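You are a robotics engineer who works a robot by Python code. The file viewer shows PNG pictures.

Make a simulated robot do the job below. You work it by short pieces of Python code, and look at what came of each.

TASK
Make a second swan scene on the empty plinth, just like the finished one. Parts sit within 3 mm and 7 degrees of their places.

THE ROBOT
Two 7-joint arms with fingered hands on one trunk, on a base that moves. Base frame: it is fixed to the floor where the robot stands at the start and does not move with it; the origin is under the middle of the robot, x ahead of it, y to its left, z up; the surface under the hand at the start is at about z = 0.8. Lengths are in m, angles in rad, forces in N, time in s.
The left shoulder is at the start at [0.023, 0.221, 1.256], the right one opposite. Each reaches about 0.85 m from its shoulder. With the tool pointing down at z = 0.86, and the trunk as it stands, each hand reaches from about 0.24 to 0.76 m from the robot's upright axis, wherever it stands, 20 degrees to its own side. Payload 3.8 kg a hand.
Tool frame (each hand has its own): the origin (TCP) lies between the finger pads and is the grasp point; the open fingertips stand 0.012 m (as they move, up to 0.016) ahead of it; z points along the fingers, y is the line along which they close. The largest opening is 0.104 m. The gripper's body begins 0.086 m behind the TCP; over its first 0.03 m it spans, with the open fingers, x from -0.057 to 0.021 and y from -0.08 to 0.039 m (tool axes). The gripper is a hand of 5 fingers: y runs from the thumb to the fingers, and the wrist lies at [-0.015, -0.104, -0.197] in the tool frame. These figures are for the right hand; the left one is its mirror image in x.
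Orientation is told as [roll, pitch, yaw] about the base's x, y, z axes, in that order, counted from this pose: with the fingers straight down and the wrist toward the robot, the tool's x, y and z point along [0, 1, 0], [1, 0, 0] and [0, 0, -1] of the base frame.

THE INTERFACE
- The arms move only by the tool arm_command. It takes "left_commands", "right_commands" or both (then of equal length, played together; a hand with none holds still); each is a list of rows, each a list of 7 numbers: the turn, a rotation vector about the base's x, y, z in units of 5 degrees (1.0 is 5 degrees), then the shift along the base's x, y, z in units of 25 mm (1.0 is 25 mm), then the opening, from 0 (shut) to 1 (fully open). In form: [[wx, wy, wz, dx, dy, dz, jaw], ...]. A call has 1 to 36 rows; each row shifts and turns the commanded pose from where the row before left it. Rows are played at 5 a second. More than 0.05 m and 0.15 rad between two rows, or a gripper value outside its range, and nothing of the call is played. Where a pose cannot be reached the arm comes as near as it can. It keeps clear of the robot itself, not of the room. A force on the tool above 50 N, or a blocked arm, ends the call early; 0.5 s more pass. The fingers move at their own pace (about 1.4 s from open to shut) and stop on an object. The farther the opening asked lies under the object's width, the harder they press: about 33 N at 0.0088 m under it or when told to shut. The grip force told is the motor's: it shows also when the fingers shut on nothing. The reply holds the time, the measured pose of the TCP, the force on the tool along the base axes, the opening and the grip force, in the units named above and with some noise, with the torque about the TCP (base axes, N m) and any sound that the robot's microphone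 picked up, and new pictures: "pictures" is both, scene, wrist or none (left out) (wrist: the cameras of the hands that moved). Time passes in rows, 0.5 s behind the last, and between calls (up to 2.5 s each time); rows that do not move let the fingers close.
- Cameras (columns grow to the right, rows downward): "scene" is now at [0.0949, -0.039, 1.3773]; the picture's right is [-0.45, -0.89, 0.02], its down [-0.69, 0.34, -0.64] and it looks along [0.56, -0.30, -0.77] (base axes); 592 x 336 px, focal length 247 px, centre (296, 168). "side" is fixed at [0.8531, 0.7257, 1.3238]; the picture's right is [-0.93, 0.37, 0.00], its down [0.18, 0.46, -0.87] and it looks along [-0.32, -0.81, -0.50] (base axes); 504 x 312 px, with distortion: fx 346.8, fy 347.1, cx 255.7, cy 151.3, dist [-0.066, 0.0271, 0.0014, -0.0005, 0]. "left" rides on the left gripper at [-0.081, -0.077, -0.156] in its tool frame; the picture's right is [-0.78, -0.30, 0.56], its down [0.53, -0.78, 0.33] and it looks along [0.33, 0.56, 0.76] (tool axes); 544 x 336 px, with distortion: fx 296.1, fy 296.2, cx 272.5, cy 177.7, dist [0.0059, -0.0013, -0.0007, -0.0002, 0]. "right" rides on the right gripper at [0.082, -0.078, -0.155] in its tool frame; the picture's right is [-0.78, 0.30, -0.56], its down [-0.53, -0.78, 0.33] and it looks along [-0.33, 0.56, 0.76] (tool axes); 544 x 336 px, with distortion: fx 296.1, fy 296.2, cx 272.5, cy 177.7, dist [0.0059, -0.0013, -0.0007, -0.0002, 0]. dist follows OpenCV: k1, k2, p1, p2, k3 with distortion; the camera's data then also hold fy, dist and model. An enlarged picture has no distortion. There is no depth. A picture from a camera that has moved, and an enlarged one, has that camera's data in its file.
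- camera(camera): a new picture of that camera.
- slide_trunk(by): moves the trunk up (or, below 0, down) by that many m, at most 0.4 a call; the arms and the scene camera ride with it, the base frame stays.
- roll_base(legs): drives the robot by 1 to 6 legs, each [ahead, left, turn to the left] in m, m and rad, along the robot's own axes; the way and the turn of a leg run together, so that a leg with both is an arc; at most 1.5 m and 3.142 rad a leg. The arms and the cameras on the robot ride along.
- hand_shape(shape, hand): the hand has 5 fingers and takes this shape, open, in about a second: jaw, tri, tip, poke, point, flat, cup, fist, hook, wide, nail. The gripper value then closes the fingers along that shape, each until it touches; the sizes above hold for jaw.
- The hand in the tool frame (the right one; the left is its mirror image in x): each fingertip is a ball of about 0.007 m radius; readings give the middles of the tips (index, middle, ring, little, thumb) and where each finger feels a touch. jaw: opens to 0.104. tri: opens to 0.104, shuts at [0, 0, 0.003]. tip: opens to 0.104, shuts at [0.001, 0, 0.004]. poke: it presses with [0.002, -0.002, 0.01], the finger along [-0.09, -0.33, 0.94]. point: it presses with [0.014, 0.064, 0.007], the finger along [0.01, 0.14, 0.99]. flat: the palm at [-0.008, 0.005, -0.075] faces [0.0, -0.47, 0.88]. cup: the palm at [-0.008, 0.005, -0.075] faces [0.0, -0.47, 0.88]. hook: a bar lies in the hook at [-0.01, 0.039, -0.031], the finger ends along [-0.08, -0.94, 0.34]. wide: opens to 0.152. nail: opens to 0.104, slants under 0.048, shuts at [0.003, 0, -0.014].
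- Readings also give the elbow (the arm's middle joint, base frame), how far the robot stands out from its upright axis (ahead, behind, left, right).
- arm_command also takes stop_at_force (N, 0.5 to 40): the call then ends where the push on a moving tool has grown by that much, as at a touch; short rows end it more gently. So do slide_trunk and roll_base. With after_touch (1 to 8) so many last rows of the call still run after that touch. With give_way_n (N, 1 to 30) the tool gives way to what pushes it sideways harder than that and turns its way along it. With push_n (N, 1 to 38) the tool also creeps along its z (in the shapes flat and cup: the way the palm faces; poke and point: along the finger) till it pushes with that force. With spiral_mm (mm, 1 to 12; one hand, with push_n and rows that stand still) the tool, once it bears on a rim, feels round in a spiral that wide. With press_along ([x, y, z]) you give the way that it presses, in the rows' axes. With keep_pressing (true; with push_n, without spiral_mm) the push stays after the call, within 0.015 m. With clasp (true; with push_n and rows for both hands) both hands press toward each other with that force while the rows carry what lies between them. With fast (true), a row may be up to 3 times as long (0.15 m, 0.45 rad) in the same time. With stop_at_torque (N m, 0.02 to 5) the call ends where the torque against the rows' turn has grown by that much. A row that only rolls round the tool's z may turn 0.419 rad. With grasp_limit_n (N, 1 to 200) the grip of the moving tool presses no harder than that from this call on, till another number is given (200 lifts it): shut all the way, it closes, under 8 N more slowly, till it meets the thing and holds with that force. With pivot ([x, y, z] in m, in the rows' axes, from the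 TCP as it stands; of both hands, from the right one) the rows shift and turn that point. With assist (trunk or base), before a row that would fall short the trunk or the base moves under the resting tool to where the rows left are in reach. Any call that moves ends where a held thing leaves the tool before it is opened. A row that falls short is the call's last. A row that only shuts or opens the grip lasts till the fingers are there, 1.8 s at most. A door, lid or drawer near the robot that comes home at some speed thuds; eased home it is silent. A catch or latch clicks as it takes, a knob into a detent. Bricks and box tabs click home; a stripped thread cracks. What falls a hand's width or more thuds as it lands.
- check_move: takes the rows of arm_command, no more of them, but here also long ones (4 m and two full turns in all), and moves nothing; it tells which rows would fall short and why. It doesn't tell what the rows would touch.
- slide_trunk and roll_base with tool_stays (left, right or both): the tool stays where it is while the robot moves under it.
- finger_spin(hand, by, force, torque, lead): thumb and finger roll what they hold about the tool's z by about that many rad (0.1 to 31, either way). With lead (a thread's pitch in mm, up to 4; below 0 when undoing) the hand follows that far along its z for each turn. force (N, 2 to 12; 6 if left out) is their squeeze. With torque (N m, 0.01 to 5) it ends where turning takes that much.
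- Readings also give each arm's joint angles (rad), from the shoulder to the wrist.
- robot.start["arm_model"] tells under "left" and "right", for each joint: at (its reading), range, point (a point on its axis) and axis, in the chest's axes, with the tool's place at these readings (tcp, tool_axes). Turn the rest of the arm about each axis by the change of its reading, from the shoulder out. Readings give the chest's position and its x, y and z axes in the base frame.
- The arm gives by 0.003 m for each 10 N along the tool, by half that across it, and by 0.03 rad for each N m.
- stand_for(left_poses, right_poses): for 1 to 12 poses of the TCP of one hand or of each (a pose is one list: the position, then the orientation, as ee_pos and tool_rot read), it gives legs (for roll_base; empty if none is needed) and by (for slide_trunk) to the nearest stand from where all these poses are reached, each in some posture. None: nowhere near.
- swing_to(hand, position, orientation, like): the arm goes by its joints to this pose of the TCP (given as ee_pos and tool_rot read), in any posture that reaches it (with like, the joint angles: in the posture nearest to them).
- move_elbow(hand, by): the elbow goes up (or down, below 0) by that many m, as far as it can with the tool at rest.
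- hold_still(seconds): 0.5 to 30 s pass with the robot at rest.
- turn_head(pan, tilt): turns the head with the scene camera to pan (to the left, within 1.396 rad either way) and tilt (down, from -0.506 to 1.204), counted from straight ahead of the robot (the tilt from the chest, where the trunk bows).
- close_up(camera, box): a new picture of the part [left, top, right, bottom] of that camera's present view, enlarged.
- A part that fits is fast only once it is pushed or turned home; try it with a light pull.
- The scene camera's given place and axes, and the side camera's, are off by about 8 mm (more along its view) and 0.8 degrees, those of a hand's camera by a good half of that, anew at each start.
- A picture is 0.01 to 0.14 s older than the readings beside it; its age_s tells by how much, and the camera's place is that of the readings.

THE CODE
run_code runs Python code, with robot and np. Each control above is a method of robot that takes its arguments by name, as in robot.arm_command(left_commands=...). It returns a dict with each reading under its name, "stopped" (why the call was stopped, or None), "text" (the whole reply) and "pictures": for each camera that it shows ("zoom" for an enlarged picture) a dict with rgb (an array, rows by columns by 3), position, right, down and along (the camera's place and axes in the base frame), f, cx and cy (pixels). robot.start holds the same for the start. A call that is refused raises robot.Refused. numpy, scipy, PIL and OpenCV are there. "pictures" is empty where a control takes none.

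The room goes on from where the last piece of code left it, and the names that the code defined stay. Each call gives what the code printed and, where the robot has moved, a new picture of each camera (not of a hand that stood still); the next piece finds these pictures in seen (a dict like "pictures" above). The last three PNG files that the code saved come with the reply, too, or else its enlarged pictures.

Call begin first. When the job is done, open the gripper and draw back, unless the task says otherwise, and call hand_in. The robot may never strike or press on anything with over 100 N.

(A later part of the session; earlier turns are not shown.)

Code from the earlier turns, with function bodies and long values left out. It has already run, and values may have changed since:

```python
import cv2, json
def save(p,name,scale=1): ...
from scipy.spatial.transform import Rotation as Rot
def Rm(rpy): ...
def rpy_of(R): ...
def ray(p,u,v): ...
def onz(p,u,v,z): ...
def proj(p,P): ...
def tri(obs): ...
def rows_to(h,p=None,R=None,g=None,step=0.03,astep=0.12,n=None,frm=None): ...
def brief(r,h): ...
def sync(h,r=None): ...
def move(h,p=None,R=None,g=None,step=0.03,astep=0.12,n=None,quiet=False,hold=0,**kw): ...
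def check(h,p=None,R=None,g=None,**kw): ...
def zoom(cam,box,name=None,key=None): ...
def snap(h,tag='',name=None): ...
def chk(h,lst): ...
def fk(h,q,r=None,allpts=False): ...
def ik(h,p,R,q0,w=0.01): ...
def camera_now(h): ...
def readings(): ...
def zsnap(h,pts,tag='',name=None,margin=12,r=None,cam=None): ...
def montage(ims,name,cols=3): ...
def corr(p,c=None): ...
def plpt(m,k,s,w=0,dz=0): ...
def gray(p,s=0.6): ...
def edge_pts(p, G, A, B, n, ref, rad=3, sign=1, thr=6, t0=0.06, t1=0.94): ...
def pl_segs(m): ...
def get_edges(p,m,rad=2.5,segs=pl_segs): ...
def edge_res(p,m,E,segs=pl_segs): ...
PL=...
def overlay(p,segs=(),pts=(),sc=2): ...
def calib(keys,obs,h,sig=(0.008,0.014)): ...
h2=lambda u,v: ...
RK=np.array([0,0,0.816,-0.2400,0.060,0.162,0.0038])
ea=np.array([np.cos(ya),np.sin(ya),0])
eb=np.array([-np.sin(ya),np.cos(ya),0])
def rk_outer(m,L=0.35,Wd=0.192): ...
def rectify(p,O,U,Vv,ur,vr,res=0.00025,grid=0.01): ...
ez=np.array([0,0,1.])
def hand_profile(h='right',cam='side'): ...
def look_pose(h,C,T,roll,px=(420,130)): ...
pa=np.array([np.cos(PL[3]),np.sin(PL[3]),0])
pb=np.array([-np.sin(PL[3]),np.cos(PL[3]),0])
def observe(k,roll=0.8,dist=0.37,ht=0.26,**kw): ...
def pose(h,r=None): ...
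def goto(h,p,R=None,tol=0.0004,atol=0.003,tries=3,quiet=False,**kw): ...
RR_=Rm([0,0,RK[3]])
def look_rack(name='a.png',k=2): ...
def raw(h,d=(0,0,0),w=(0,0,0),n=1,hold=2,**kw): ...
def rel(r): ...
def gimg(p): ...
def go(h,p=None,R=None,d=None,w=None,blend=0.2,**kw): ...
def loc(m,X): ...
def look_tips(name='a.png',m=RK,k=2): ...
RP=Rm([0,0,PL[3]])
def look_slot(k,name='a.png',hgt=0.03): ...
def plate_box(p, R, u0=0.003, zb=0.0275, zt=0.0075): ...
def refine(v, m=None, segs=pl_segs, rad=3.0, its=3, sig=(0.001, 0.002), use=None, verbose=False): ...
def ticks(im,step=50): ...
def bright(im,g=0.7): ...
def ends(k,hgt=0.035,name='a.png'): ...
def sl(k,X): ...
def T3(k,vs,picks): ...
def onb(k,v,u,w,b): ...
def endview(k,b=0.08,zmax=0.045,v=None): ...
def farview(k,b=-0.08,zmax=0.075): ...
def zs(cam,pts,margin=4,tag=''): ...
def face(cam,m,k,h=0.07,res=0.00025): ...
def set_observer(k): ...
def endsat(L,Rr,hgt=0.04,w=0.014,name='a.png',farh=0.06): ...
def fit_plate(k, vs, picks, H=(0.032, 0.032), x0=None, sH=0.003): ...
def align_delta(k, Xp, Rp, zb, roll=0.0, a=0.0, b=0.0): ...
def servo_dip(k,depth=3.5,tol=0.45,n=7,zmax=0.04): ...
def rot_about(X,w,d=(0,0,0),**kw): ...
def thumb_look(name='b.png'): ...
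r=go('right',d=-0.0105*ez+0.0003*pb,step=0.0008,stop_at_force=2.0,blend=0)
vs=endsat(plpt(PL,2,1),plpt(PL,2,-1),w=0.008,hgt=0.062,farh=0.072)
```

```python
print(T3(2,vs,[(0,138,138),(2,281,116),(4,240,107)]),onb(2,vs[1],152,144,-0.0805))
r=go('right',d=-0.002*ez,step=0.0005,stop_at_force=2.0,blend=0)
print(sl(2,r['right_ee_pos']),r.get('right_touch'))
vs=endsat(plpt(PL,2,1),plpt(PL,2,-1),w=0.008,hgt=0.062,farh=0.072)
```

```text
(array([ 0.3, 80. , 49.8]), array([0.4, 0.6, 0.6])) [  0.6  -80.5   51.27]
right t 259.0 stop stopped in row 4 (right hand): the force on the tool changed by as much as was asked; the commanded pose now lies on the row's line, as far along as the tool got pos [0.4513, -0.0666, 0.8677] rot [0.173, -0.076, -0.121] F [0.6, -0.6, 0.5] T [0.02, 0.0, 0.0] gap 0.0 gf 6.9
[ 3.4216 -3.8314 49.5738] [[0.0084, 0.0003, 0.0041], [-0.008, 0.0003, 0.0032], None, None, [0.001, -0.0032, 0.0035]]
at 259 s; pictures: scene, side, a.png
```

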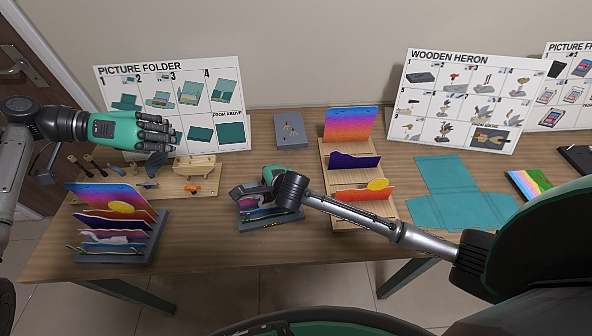

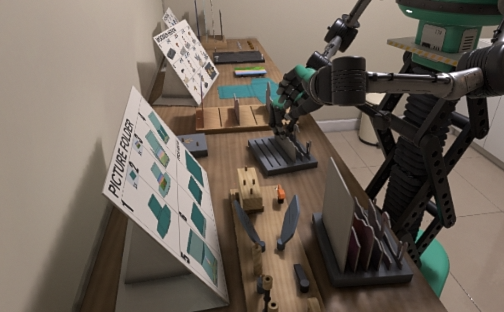

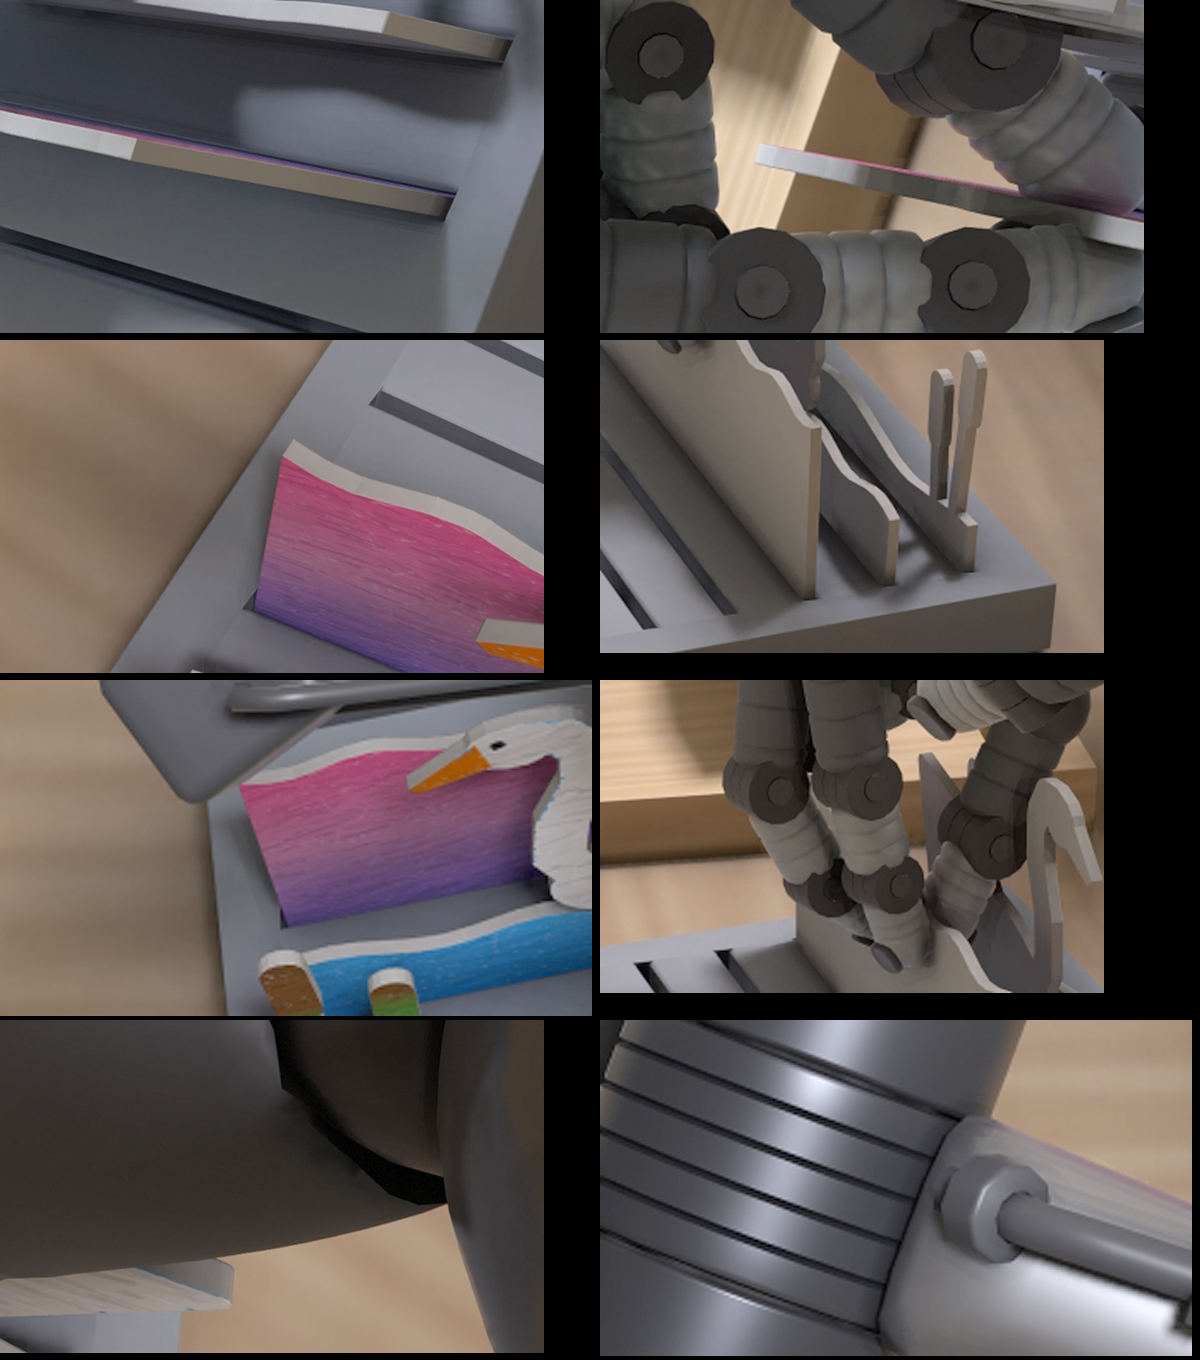

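```python
r=go('right',d=0.001*ez,blend=0)
r=move('right',g=0.075,hold=5); print(r['right_fingertips'],r.get('right_touch'))
tv=thumb_look()
r=go('right',d=0.016*ez+0.0005*pa,step=0.002,stop_at_force=2.5,blend=0); print(r.get('right_touch'))
if not r['stopped']:
    r=go('right',d=0.012*ez+0.008*pa,step=0.003,stop_at_force=2.5,blend=0)
if not r['stopped']:
    r=go('right',d=0.09*ez+0.005*pa,step=0.015)
```

```text
right t 259.6 stop None pos [0.4514, -0.0666, 0.8681] rot [0.172, -0.076, -0.121] F [-0.3, -0.5, -0.9] T [0.02, -0.01, 0.0] gap 0.0 gf 7.2
right t 261.9 stop None pos [0.4505, -0.067, 0.8694] rot [0.172, -0.076, -0.121] F [0.5, 0.3, -0.5] T [-0.03, 0.01, -0.01] gap 0.0066 gf 0.0
[[0.0076, 0.0116, 0.0038], [-0.0084, 0.0106, 0.0041], [-0.025, -0.007, -0.0549], [-0.0367, -0.0075, -0.0623], [0.0002, -0.0117, 0.003]] None
right t 264.3 stop None pos [0.4504, -0.0671, 0.8864] rot [0.172, -0.076, -0.121] F [0.5, 0.2, -0.3] T [0.01, 0.01, -0.01] gap 0.0066 gf 0.1
None
right t 266.0 stop None pos [0.4601, -0.0667, 0.8971] rot [0.172, -0.076, -0.121] F [0.0, -0.2, -0.1] T [0.03, -0.01, 0.03] gap 0.0066 gf 0.0
right t 267.9 stop None pos [0.4627, -0.0683, 0.9861] rot [0.172, -0.078, -0.121] F [-0.7, 0.5, -0.2] T [-0.03, -0.01, -0.03] gap 0.0066 gf 0.1
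at 268 s; pictures: scene, right, side, b.png
```

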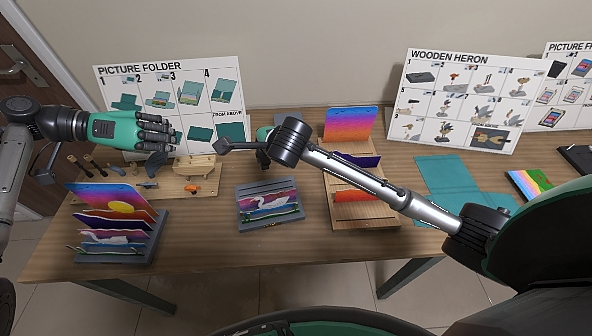

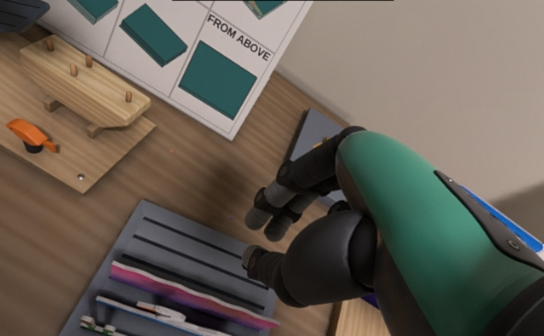

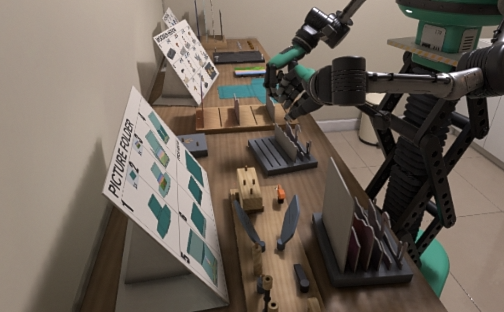

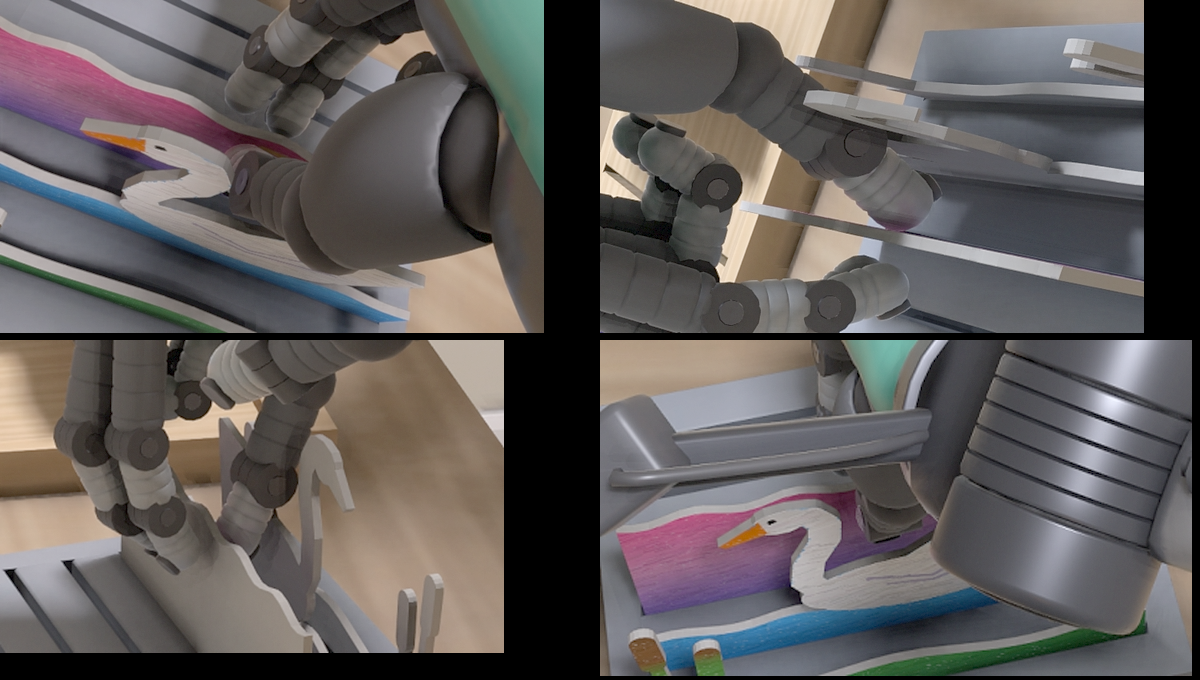

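```python
r=go('right',[0.47,-0.22,1.02],RR_,g=0.14,step=0.02)
def profile(ks=(0,5),b=0.0,zmax=0.17,res=0.0002):
    O=plpt(PL,2.5,0)+b*pb; a0=(ks[0]-2.5)*PL[4]-0.02;a1=(ks[1]-2.5)*PL[4]+0.02
    v=zs('left',[O+a*pa+z*ez for a in(a0,a1) for z in(-0.01,zmax)],2)
    im=bright(rectify(v,O,-pa,ez,(-a1,-a0),(-0.01,zmax),res=res,grid=None)).copy()
    for k in range(ks[0],ks[1]+1):
        x=int(round((a1-(k-2.5)*PL[4])/res)); cv2.line(im,(x,0),(x,im.shape[0]),(255,0,0),1)
    return im
montage([profile((0,2),0.08,0.07,0.00015),profile((0,2),0.025,0.1,0.00015)],'a.png',2)
for k in range(3): print(k,endview(k,zmax=0.055 if k==2 else 0.025)[0])
```

```text
right t 270.0 stop None pos [0.4676, -0.2204, 1.0202] rot [0.005, -0.002, -0.234] F [-0.3, -0.5, 0.2] T [-0.01, 0.0, 0.0] gap 0.0121 gf 0.0
0 {'zb': np.float64(-0.8), 'a': np.float64(0.08), 'lean': np.float64(0.3), 'n': 33}
1 {'zb': np.float64(-1.3), 'a': np.float64(-0.46), 'lean': np.float64(-2.9), 'n': 40}
2 {'zb': np.float64(1.7), 'a': np.float64(0.13), 'lean': np.float64(-0.1), 'n': 44}
at 270 s; pictures: scene, right, side, a.png
```

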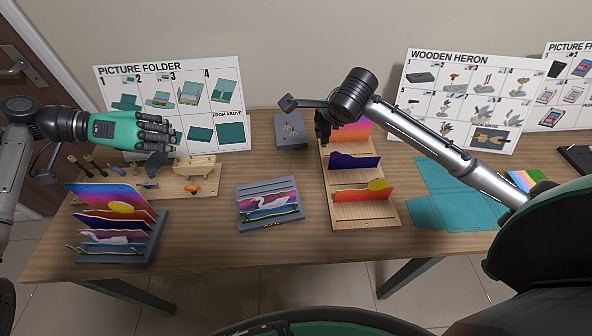

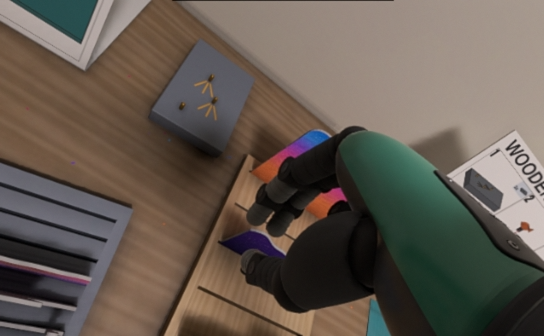

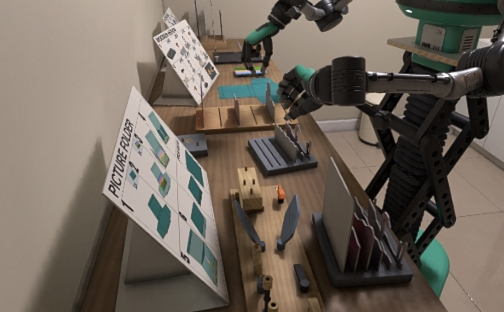

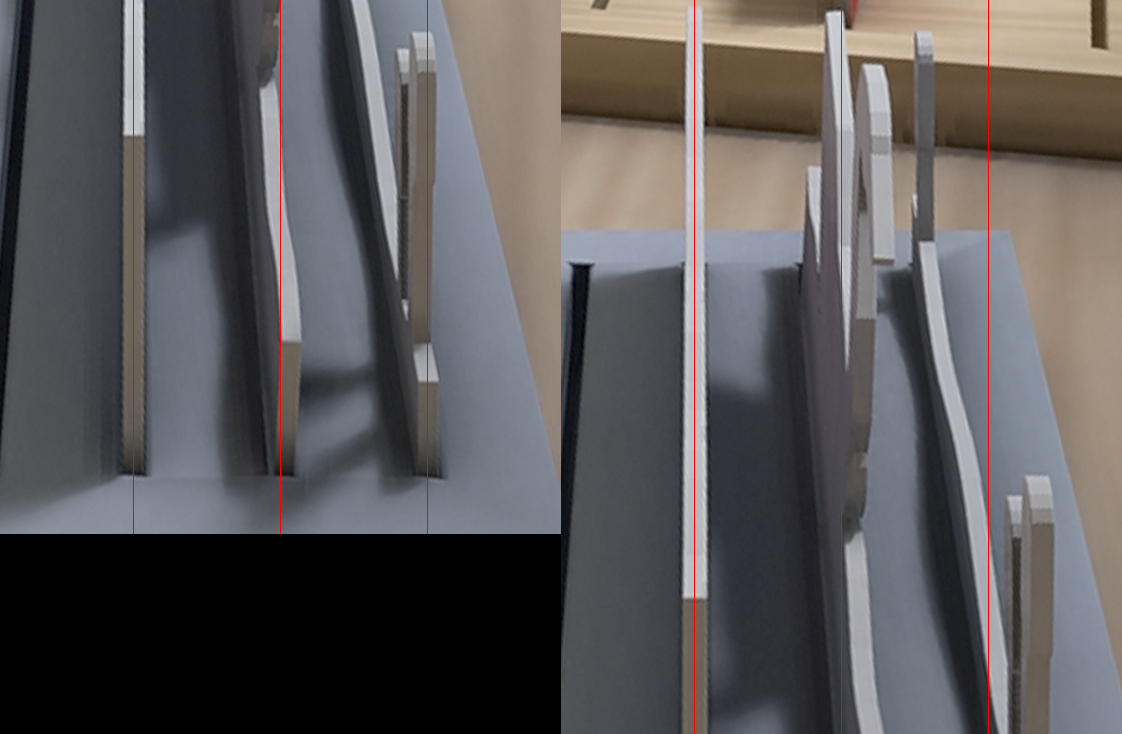

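```python
v=set_observer(3)
RKr=Rot.from_rotvec(0.10*ea).as_matrix()@RR_
K=plpt(RK,3,0)-0.002*eb
chk('right',[(K+0.17*ez,RKr),(K+0.055*ez,RKr)])
r=go('right',K+0.16*ez,RKr,step=0.02)
r=go('right',K+0.09*ez,RKr,step=0.01,stop_at_force=2.5)
r=go('right',K+0.0555*ez,RKr,step=0.003,stop_at_force=2.5); print(loc(RK,r['right_ee_pos'])-[0.03,0,0],r['right_joint angles'])
look_tips();
```

```text
left t 271.1 stop None pos [0.5638, 0.1313, 1.0363] rot [0.683, -0.308, -2.239] F [-0.3, -0.4, 0.1] T [-0.01, 0.03, 0.01] gap 0.0108 gf 0.1
refine [-1.2 -0.3  0.2  1.2  0.7  0.2] 96 0.08
observer off plane [  0.9 372.8 260.4]
6 every row is in reach
right t 273.3 stop None pos [0.4965, -0.3526, 0.9774] rot [0.104, 0.002, -0.239] F [0.5, -0.3, 0.3] T [-0.01, -0.02, -0.03] gap 0.0125 gf 0.0
right t 276.6 stop None pos [0.4943, -0.3507, 0.9073] rot [0.102, 0.002, -0.239] F [-0.6, 0.3, -0.5] T [0.0, 0.06, -0.04] gap 0.0125 gf 0.1
right t 279.6 stop None pos [0.4944, -0.3519, 0.8737] rot [0.102, 0.002, -0.239] F [0.4, -0.3, -0.3] T [0.01, -0.02, 0.02] gap 0.0125 gf 0.0
[-0.0009 -0.0015  0.0577] [0.161, 0.84, -0.403, 1.588, 0.529, -0.84, 0.691]
at 280 s; pictures: scene, right, left, side, a.png
```

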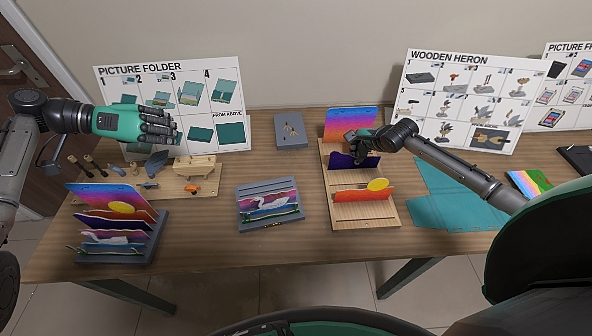

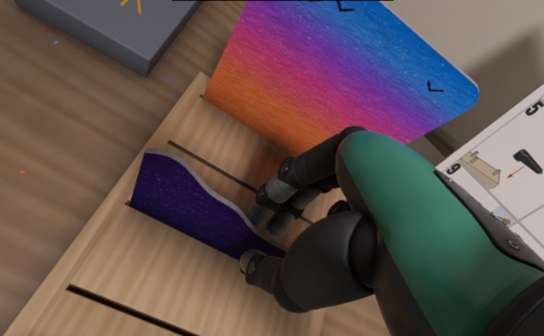

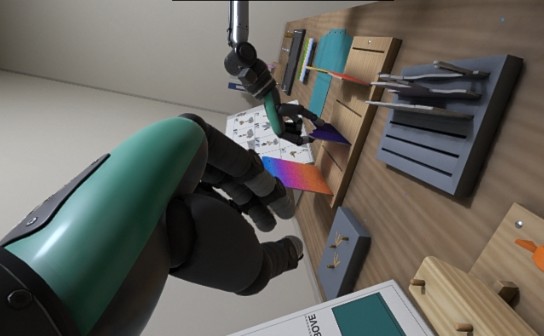

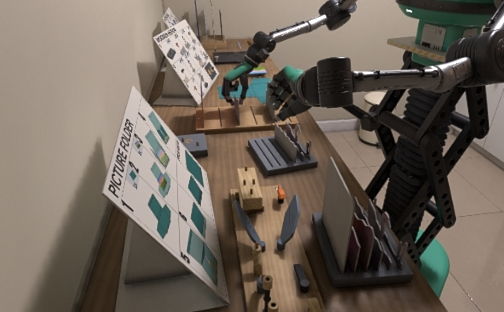

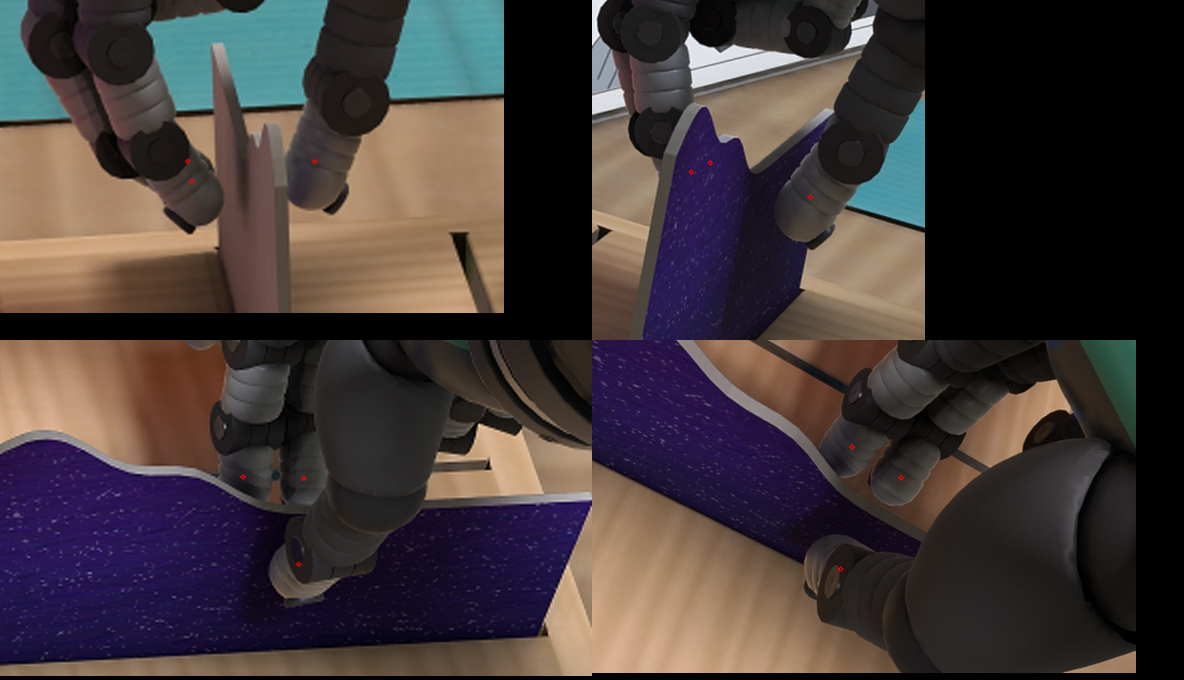

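```python
r=go('right',d=-0.002*ez+0.0005*ea,blend=0)
BOX=[100,130,310,290]
r=move('right',g=0.0,hold=6,grasp_limit_n=7); print(r['right_fingertips'],r.get('right_touch'))
ims=[zoom('right',BOX)['rgb']]
for dz in(0.008,0.010,0.008):
    r=go('right',d=dz*ez,step=0.002); ims.append(zoom('right',BOX)['rgb']); print(np.array(r['right_fingertips'])[[0,1,4]].ravel()*1000)
montage([bright(i) for i in ims],'a.png',2)
```

```text
right t 280.3 stop None pos [0.4956, -0.3523, 0.8701] rot [0.102, 0.002, -0.239] F [-0.5, -0.4, 0.1] T [-0.05, -0.01, -0.03] gap 0.0125 gf 0.1
right t 282.7 stop None pos [0.4957, -0.3523, 0.8698] rot [0.102, 0.002, -0.239] F [-0.3, -0.6, 0.0] T [-0.01, -0.02, -0.01] gap 0.0 gf 7.0
[[0.0081, 0.007, 0.0039], [-0.0084, 0.0068, 0.0036], [-0.0249, -0.0052, -0.0651], [-0.0367, -0.0063, -0.0698], [0.0009, -0.0063, 0.0031]] [[0.008, 0.0016, 0.0046], [-0.0094, 0.0022, 0.004], None, None, [0.0001, -0.0011, 0.002]]
right t 284.0 stop None pos [0.4955, -0.353, 0.8776] rot [0.102, 0.002, -0.24] F [-0.2, 0.9, 0.1] T [0.02, -0.01, 0.0] gap 0.0 gf 7.5
[ 8.1  7.   3.9 -8.4  6.8  3.6  0.9 -6.3  3.1]
right t 285.5 stop None pos [0.4949, -0.3538, 0.8877] rot [0.102, 0.002, -0.239] F [0.4, 0.7, -1.5] T [0.03, -0.01, -0.02] gap 0.0 gf 6.7
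[ 8.1  7.   3.9 -8.4  6.8  3.6  0.9 -6.3  3.1]
right t 286.8 stop None pos [0.4954, -0.3527, 0.8964] rot [0.102, 0.002, -0.239] F [0.2, -0.5, 0.7] T [-0.03, -0.01, -0.01] gap 0.0 gf 6.6
[ 8.1  7.   3.9 -8.4  6.8  3.6  0.9 -6.3  3.1]
at 287 s; pictures: scene, right, side, a.png
```

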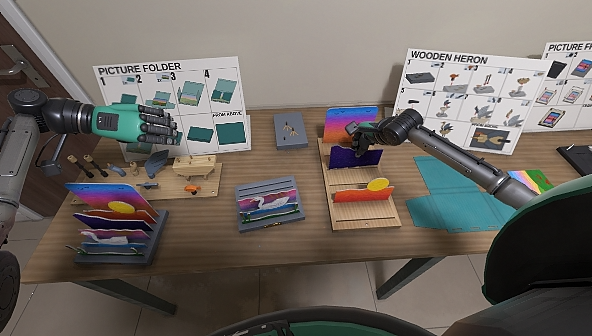

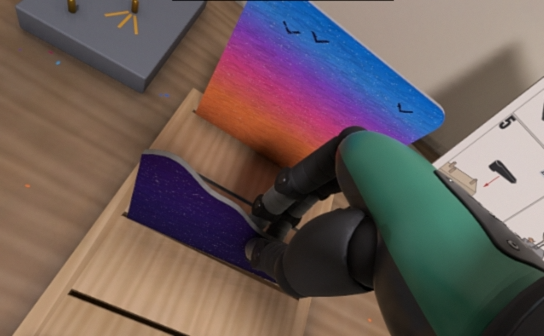

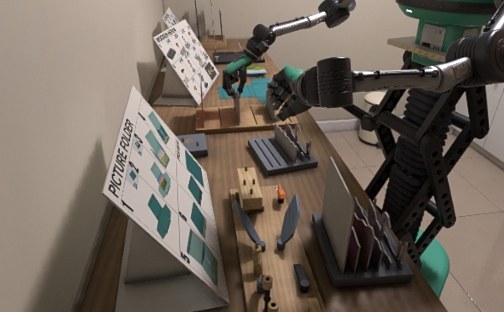

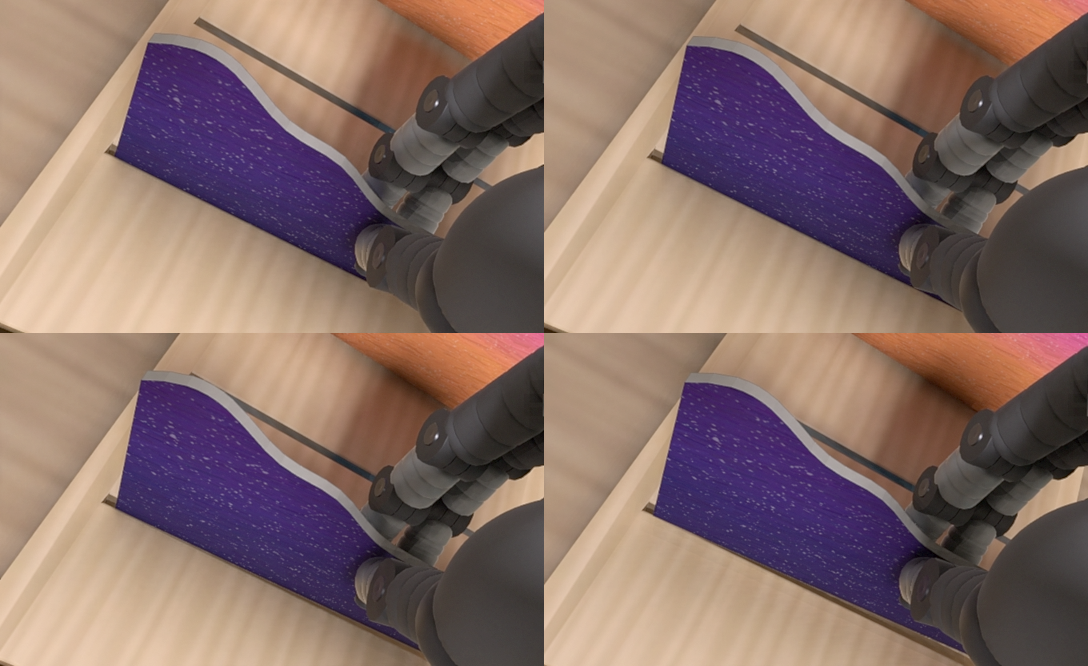

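```python
RPr=Rot.from_rotvec(0.10*pa).as_matrix()@RP
r=go('right',d=0.10*ez,step=0.012)
T3_=plpt(PL,3,0)-0.002*pb
r=go('right',T3_+0.02*pa+0.185*ez,RPr,step=0.015)
r=go('right',T3_+0.015*pa+(0.071+0.022)*ez,RPr,step=0.01,hold=4); print(sl(3,r['right_ee_pos']),np.array(r['right_fingertips'])[[0,1,4]].ravel()*1000)
vs=endsat(plpt(PL,3,1)+0.015*pa+0.016*ez,plpt(PL,3,-1)+0.015*pa+0.018*ez,w=0.012,hgt=0.105,farh=0.08)
```

```text
right t 289.1 stop None pos [0.4942, -0.3543, 0.9971] rot [0.102, 0.002, -0.239] F [0.0, 0.0, 0.1] T [0.01, -0.02, 0.04] gap 0.0 gf 7.2
right t 293.8 stop None pos [0.4891, -0.0675, 1.0032] rot [0.101, 0.005, -0.081] F [-0.2, -0.9, 0.2] T [-0.02, -0.07, -0.02] gap 0.0 gf 6.7
right t 296.6 stop None pos [0.4829, -0.0666, 0.9091] rot [0.101, 0.005, -0.081] F [1.3, -0.2, 0.3] T [0.0, -0.02, -0.03] gap 0.0 gf 6.8
[12.8648 -1.3504 90.9738] [ 9.1  6.   4.2 -8.4  6.8  3.6  0.9 -6.3  3.1]
at 297 s; pictures: scene, right, side, a.png
```

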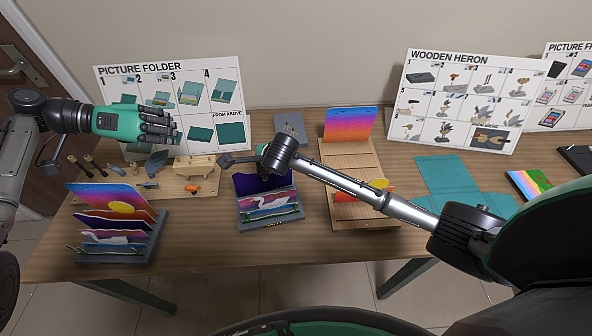

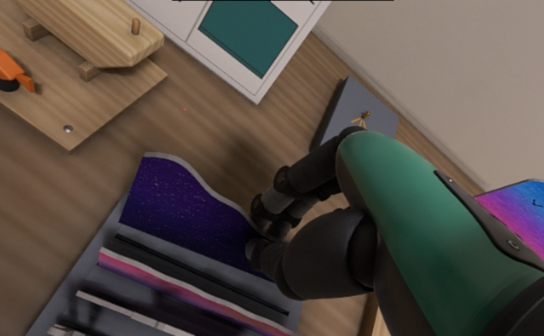

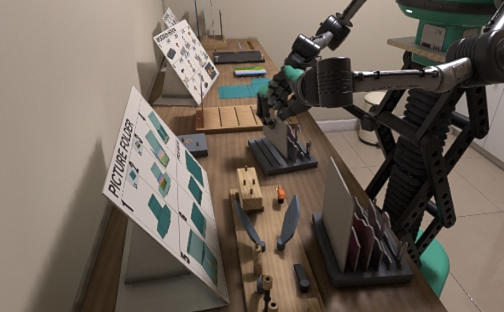

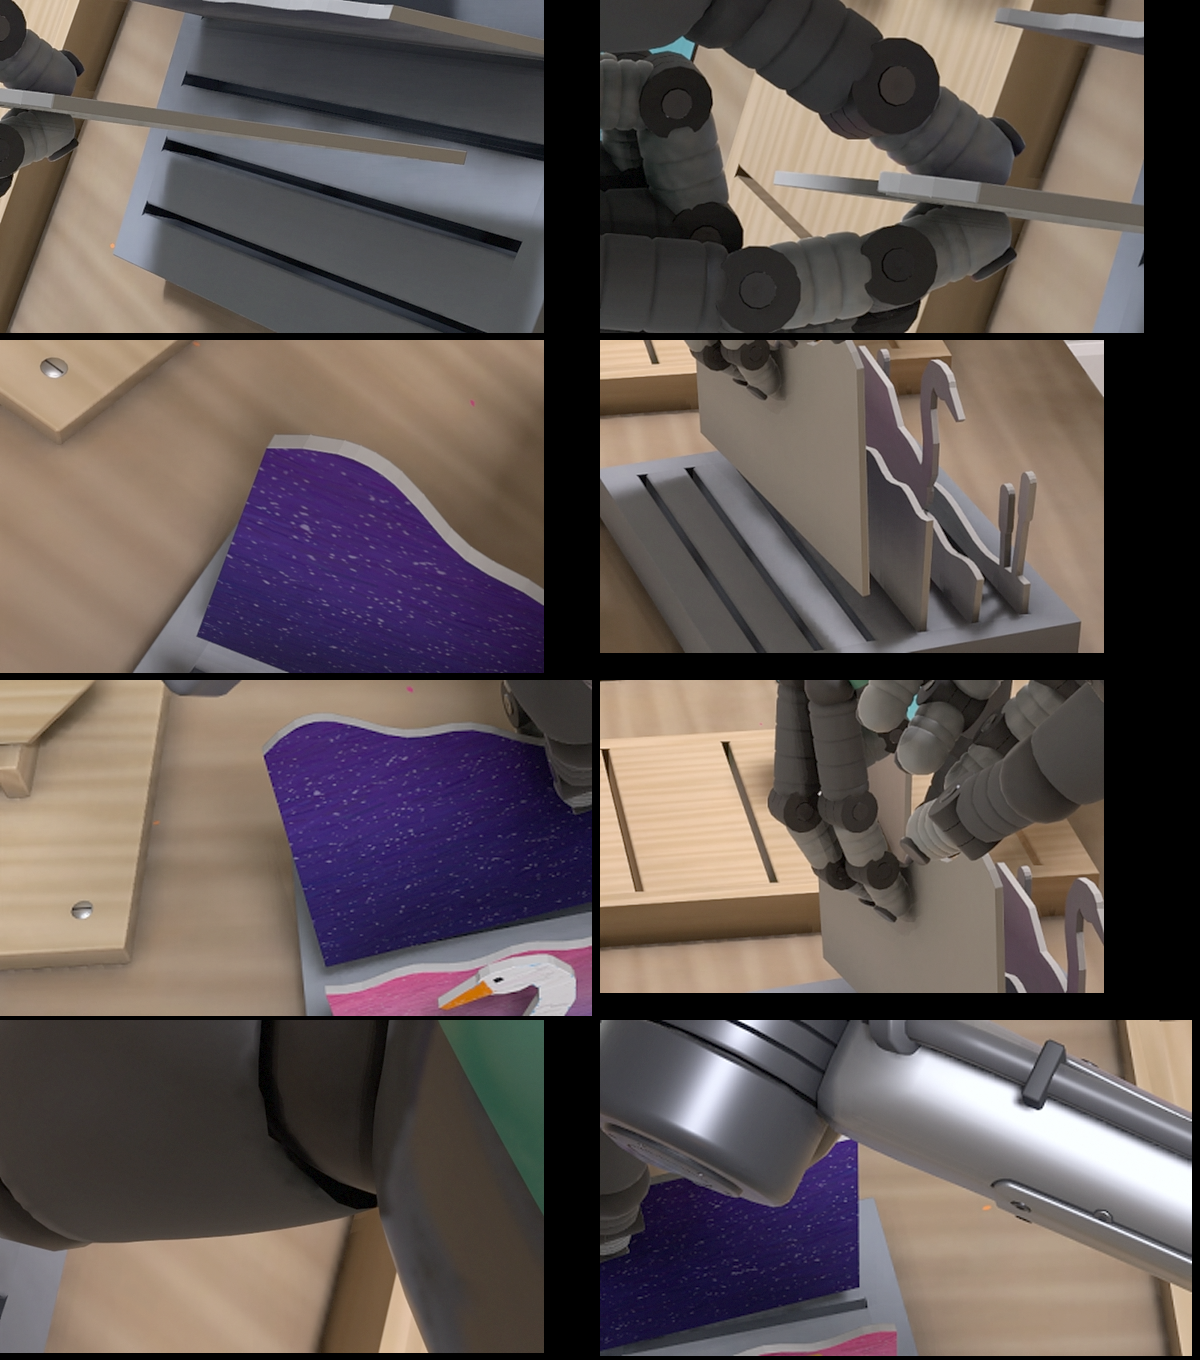

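```python
Xp,Rp=fit_plate(3,vs,[(0,'nbf',466,152),(0,'nbk',464,165),(0,'ntf',55,94),(0,'ntk',53,109),(1,'ftf',176,171),(1,'ftk',174,185),(1,'ntf',381,184),(1,'ntk',378,203),(2,'nbf',197,296),(2,'ntf',267,109),(2,'ntk',274,95),(3,'nbf',269,255),(4,'nbf',327,287),(4,'ntf',264,77),(3,'fbk',99,92),(5,'fbk',224,277),(7,'fbf',259,267),(7,'ftf',257,121)],H=(0.097,0.072))
p,R=pose('right'); print('TCP in plate frame',Rp.T@(p-Xp)*1000)
d,w=align_delta(3,Xp,Rp,0.010,roll=-0.03,a=0.001); print(d*1000,w,rpy_of(Rot.from_rotvec(w).as_matrix()@pose('right')[1]))
r=go('right',d=d,w=w,step=0.003,astep=0.015,hold=3,blend=0,stop_at_force=2.5); print(sl(3,r['right_ee_pos']),np.array(r['right_fingertips'])[[0,1,4]].ravel()*1000)
print(endview(3,zmax=0.06)[0])
vs=endsat(plpt(PL,3,1)+0.004*ez,plpt(PL,3,-1)+0.008*ez,w=0.008,hgt=0.105,farh=0.08)
```

```text
bottom centre mm [10.8  3.  21.2] roll(a),lean(b),yaw deg [0.96 3.4  4.36] H [97.8 71.7] res [0.1 0.3 0.1 0.2 0.3 0.3 0.2 0.1 1.1 0.6 0.8 0.4 0.9 1.1 0.1 0.6 0.6 0.9]
 near bottom [ 4.8 82.8 22.7]  far bottom [ 16.8 -76.7  19.7]
TCP in plate frame [-2.3755 -3.2114 69.8531]
[-14.1778   1.3531 -11.0558] [-0.0514 -0.0566 -0.0752] [ 0.0567 -0.0573 -0.1551]
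right t 299.0 stop None pos [0.4692, -0.0631, 0.8982] rot [0.058, -0.061, -0.154] F [0.3, -0.5, -0.9] T [0.0, -0.02, -0.02] gap 0.0 gf 7.0
[-1.0677  1.0631 80.0738] [ 8.2  6.   3.5 -8.6  7.3  2.8  0.9 -6.3  3.1]
{'zb': np.float64(4.7), 'a': np.float64(4.36), 'lean': np.float64(-0.9), 'n': 44}
at 299 s; pictures: scene, right, side, a.png
```

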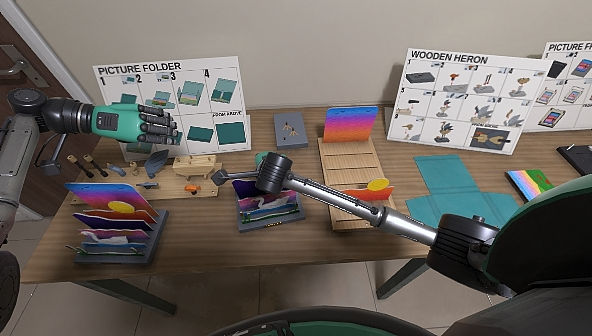

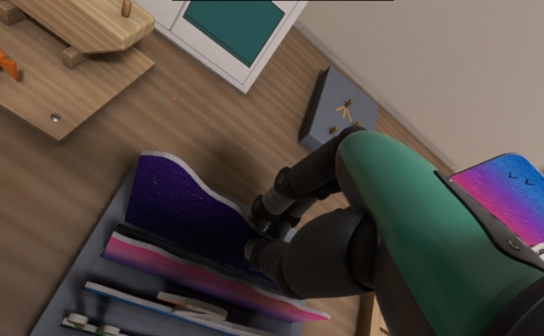

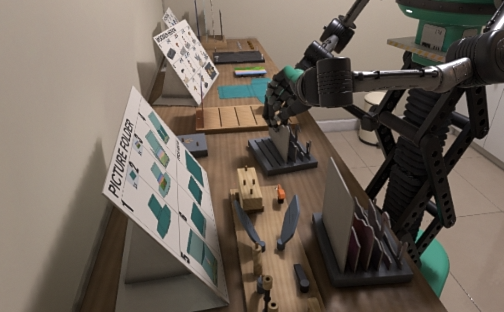

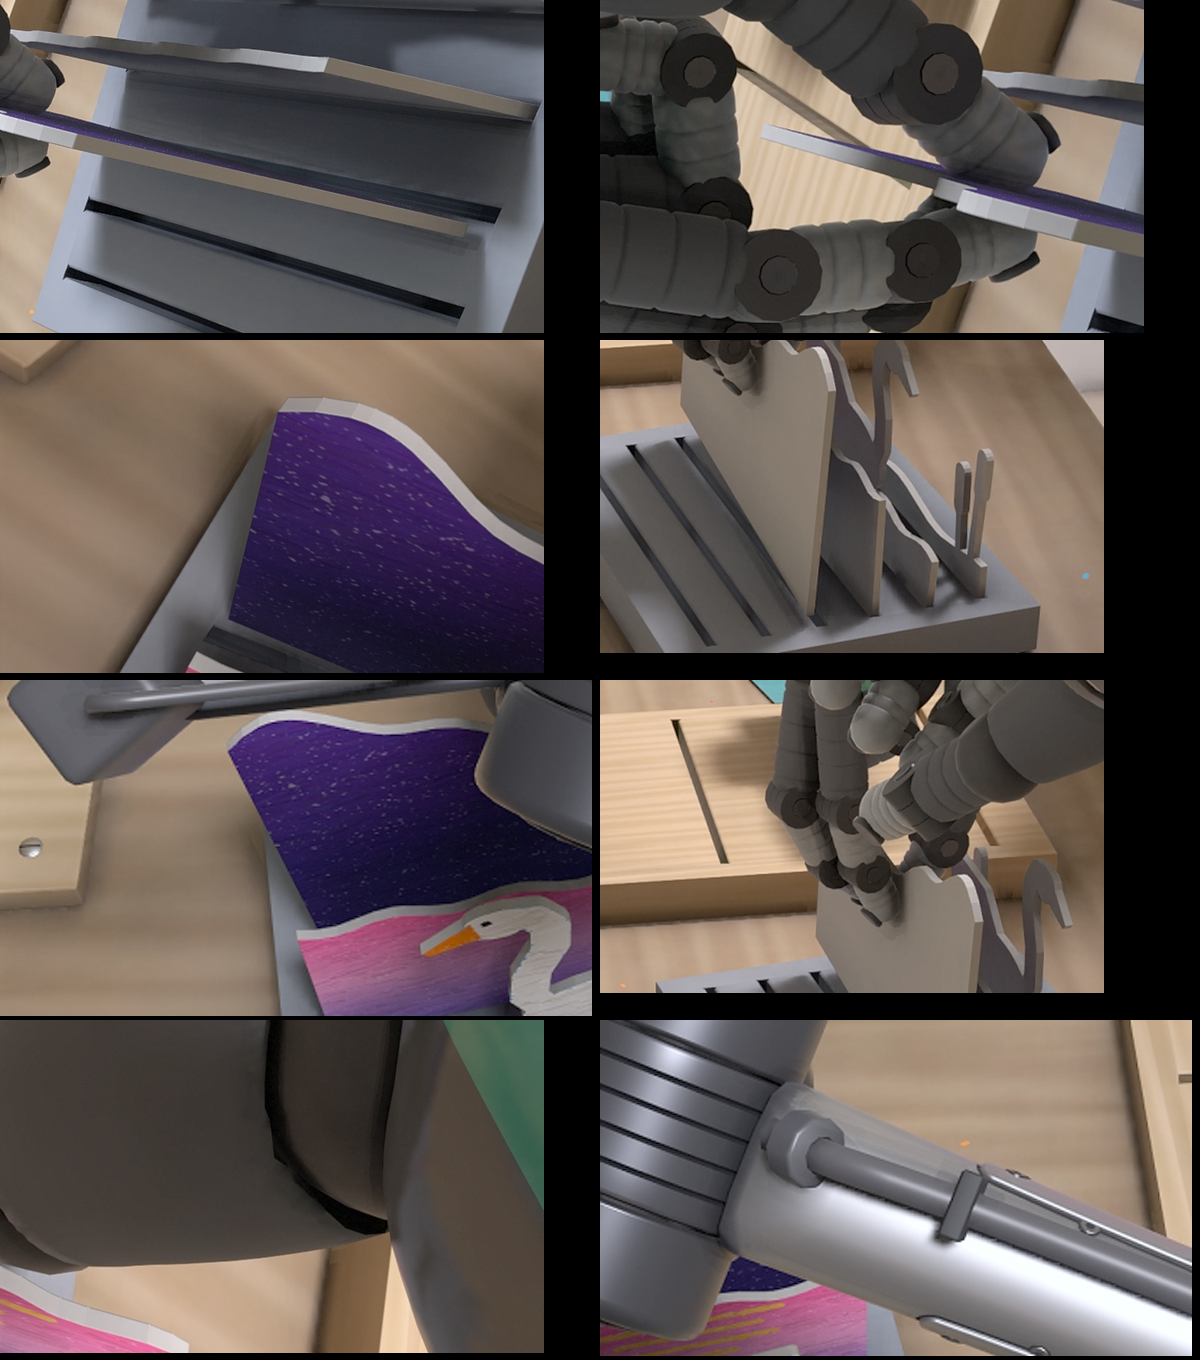

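```python
Xp,Rp=fit_plate(3,vs,[(0,'nbf',467,223),(0,'nbk',463,237),(0,'ntf',78,133),(0,'ntk',74,149),(1,'ftf',164,124),(1,'ftk',160,139),(1,'ntf',477,216),(1,'ntk',470,236),(2,'nbf',229,280),(2,'ntf',278,72),(2,'ntk',286,58),(3,'nbf',214,274),(3,'ntf',235,51),(4,'ntf',228,73),(3,'fbk',81,66),(5,'fbk',216,260)],H=(0.0978,0.0717),sH=0.001)
d,w=align_delta(3,Xp,Rp,0.007,roll=-0.03,a=0.0); print(d*1000,w)
r=go('right',d=d,w=w,step=0.001,astep=0.006,hold=3,blend=0,stop_at_force=2.5); print(sl(3,r['right_ee_pos']),np.array(r['right_fingertips'])[[0,1,4]].ravel()*1000)
print(endview(3,zmax=0.06)[0])
vs=endsat(plpt(PL,3,1)+0.002*ez,plpt(PL,3,-1)+0.008*ez,w=0.008,hgt=0.105,farh=0.08)
```

```text
bottom centre mm [ 1.  -1.2  9.3] roll(a),lean(b),yaw deg [-3.99 -0.82 -1.99] H [98.  72.9] res [0.6 0.6 0.2 0.5 0.1 0.2 0.3 0.4 0.8 0.6 0.8 0.3 0.1 0.8 0.4 0.5]
 near bottom [ 3.8 78.6  3.8]  far bottom [ -1.8 -81.   14.9]
[-0.0943 -1.6603 -2.2681] [0.0407 0.0116 0.0346]
right t 301.8 stop None pos [0.4699, -0.0668, 0.898] rot [0.096, -0.049, -0.122] F [-1.2, -0.3, -1.3] T [0.01, -0.03, 0.04] gap 0.0 gf 7.1
[-0.0794 -2.5705 79.8738] [ 8.2  6.   3.5 -9.   6.7  3.9  0.9 -6.3  3.1]
{'zb': np.float64(7.7), 'a': np.float64(-1.31), 'lean': np.float64(0.6), 'n': 44}
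at 302 s; pictures: scene, side, a.png
```

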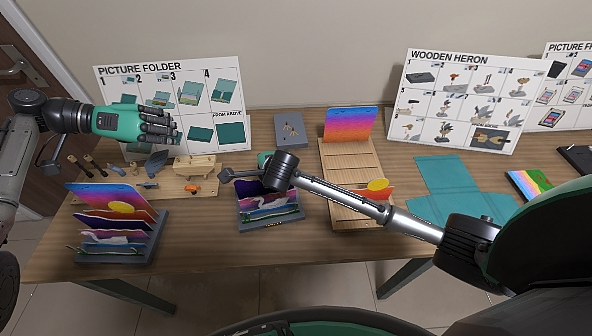

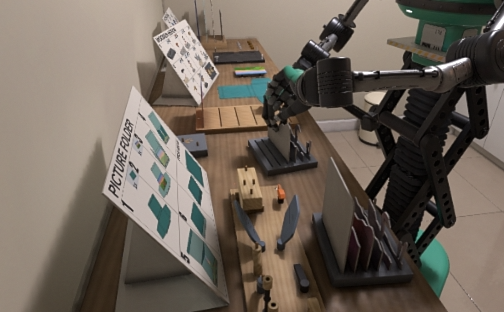

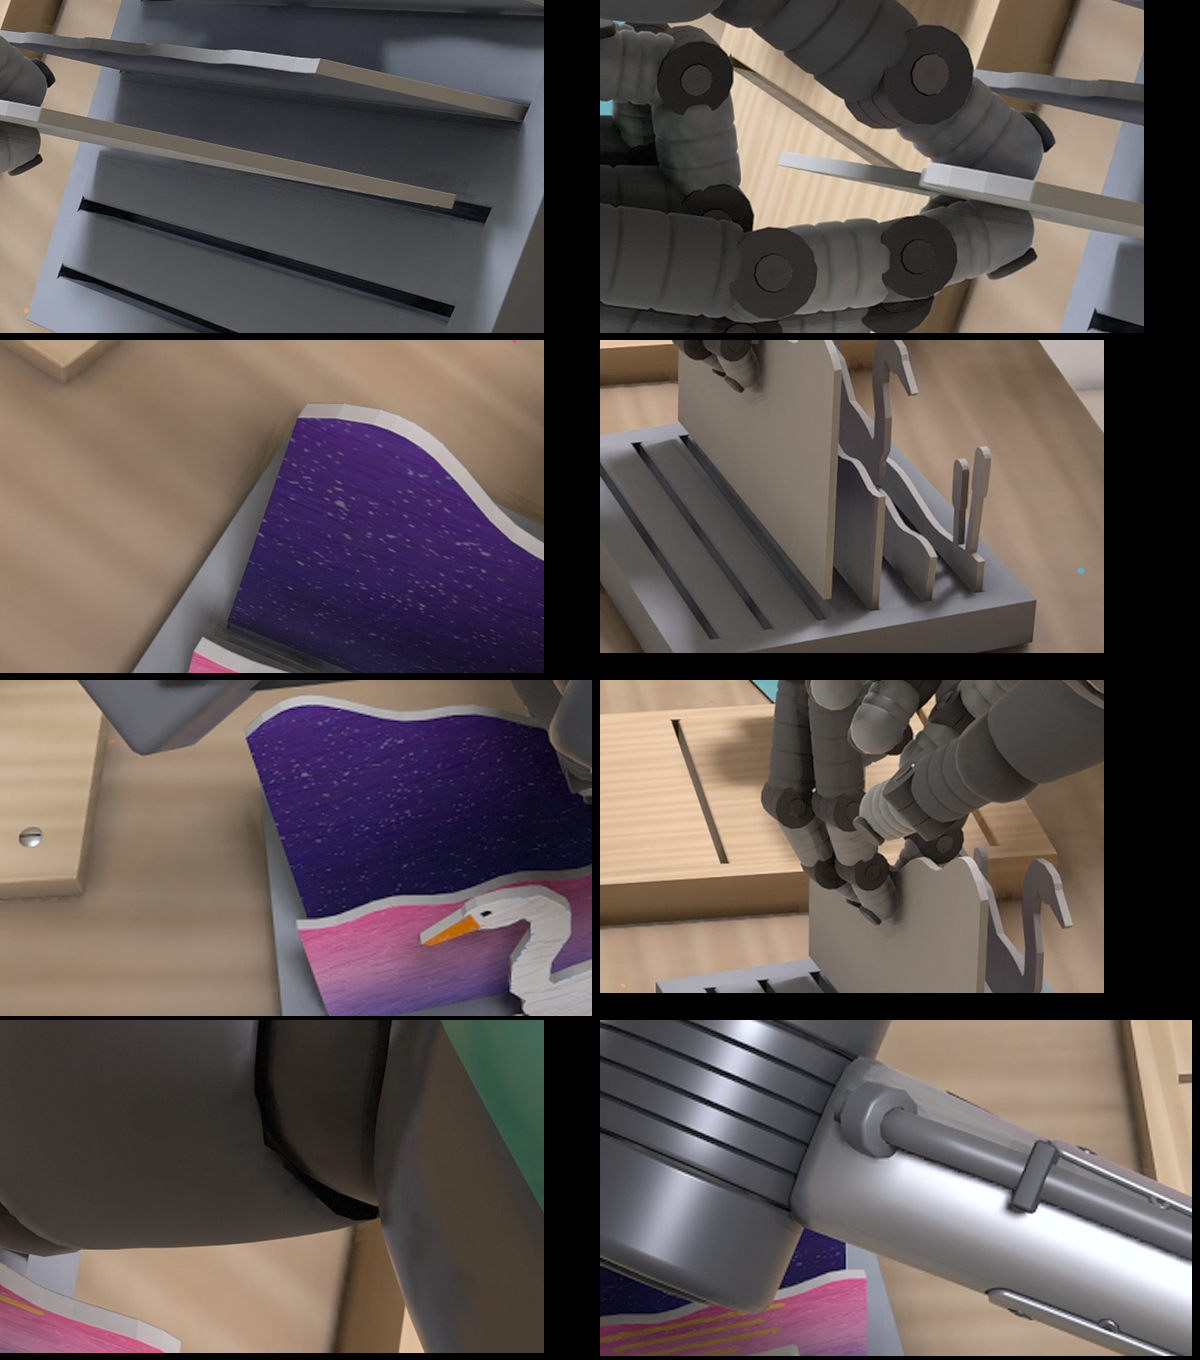

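```python
Xp,Rp=fit_plate(3,vs,[(0,'nbf',456,195),(0,'nbk',452,209),(0,'ntf',42,107),(0,'ntk',38,124),(1,'ftf',182,153),(1,'ftk',179,168),(1,'ntf',435,182),(1,'ntk',429,201),(2,'nbf',228,287),(2,'ntf',298,78),(2,'ntk',306,64),(3,'nbf',232,258),(3,'ntf',240,31),(4,'ntf',246,61),(3,'fbk',78,81),(5,'fbk',209,277)],H=(0.0978,0.0722),sH=0.001)
ims=[]
for i in range(4):
    robot.hold_still(seconds=0.8); print(endview(3,zmax=0.06)[0])
```

```text
bottom centre mm [-0.   0.3  8. ] roll(a),lean(b),yaw deg [0.06 0.46 1.2 ] H [98.4 72.6] res [0.5 0.5 0.2 0.2 0.1 0.3 0.1 0.3 0.6 0.2 0.2 0.6 0.3 0.3 0.4 0.4]
 near bottom [-1.7 80.3  8.1]  far bottom [  1.6 -79.6   8. ]
{'zb': np.float64(7.7), 'a': np.float64(-1.3), 'lean': np.float64(0.6), 'n': 44}
{'zb': np.float64(7.2), 'a': np.float64(0.24), 'lean': np.float64(-0.2), 'n': 44}
{'zb': np.float64(7.2), 'a': np.float64(0.26), 'lean': np.float64(-0.2), 'n': 44}
{'zb': np.float64(7.2), 'a': np.float64(0.27), 'lean': np.float64(-0.3), 'n': 44}
at 305 s; pictures: scene, side, 938_zoom.png, 941_zoom.png, 944_zoom.png
```

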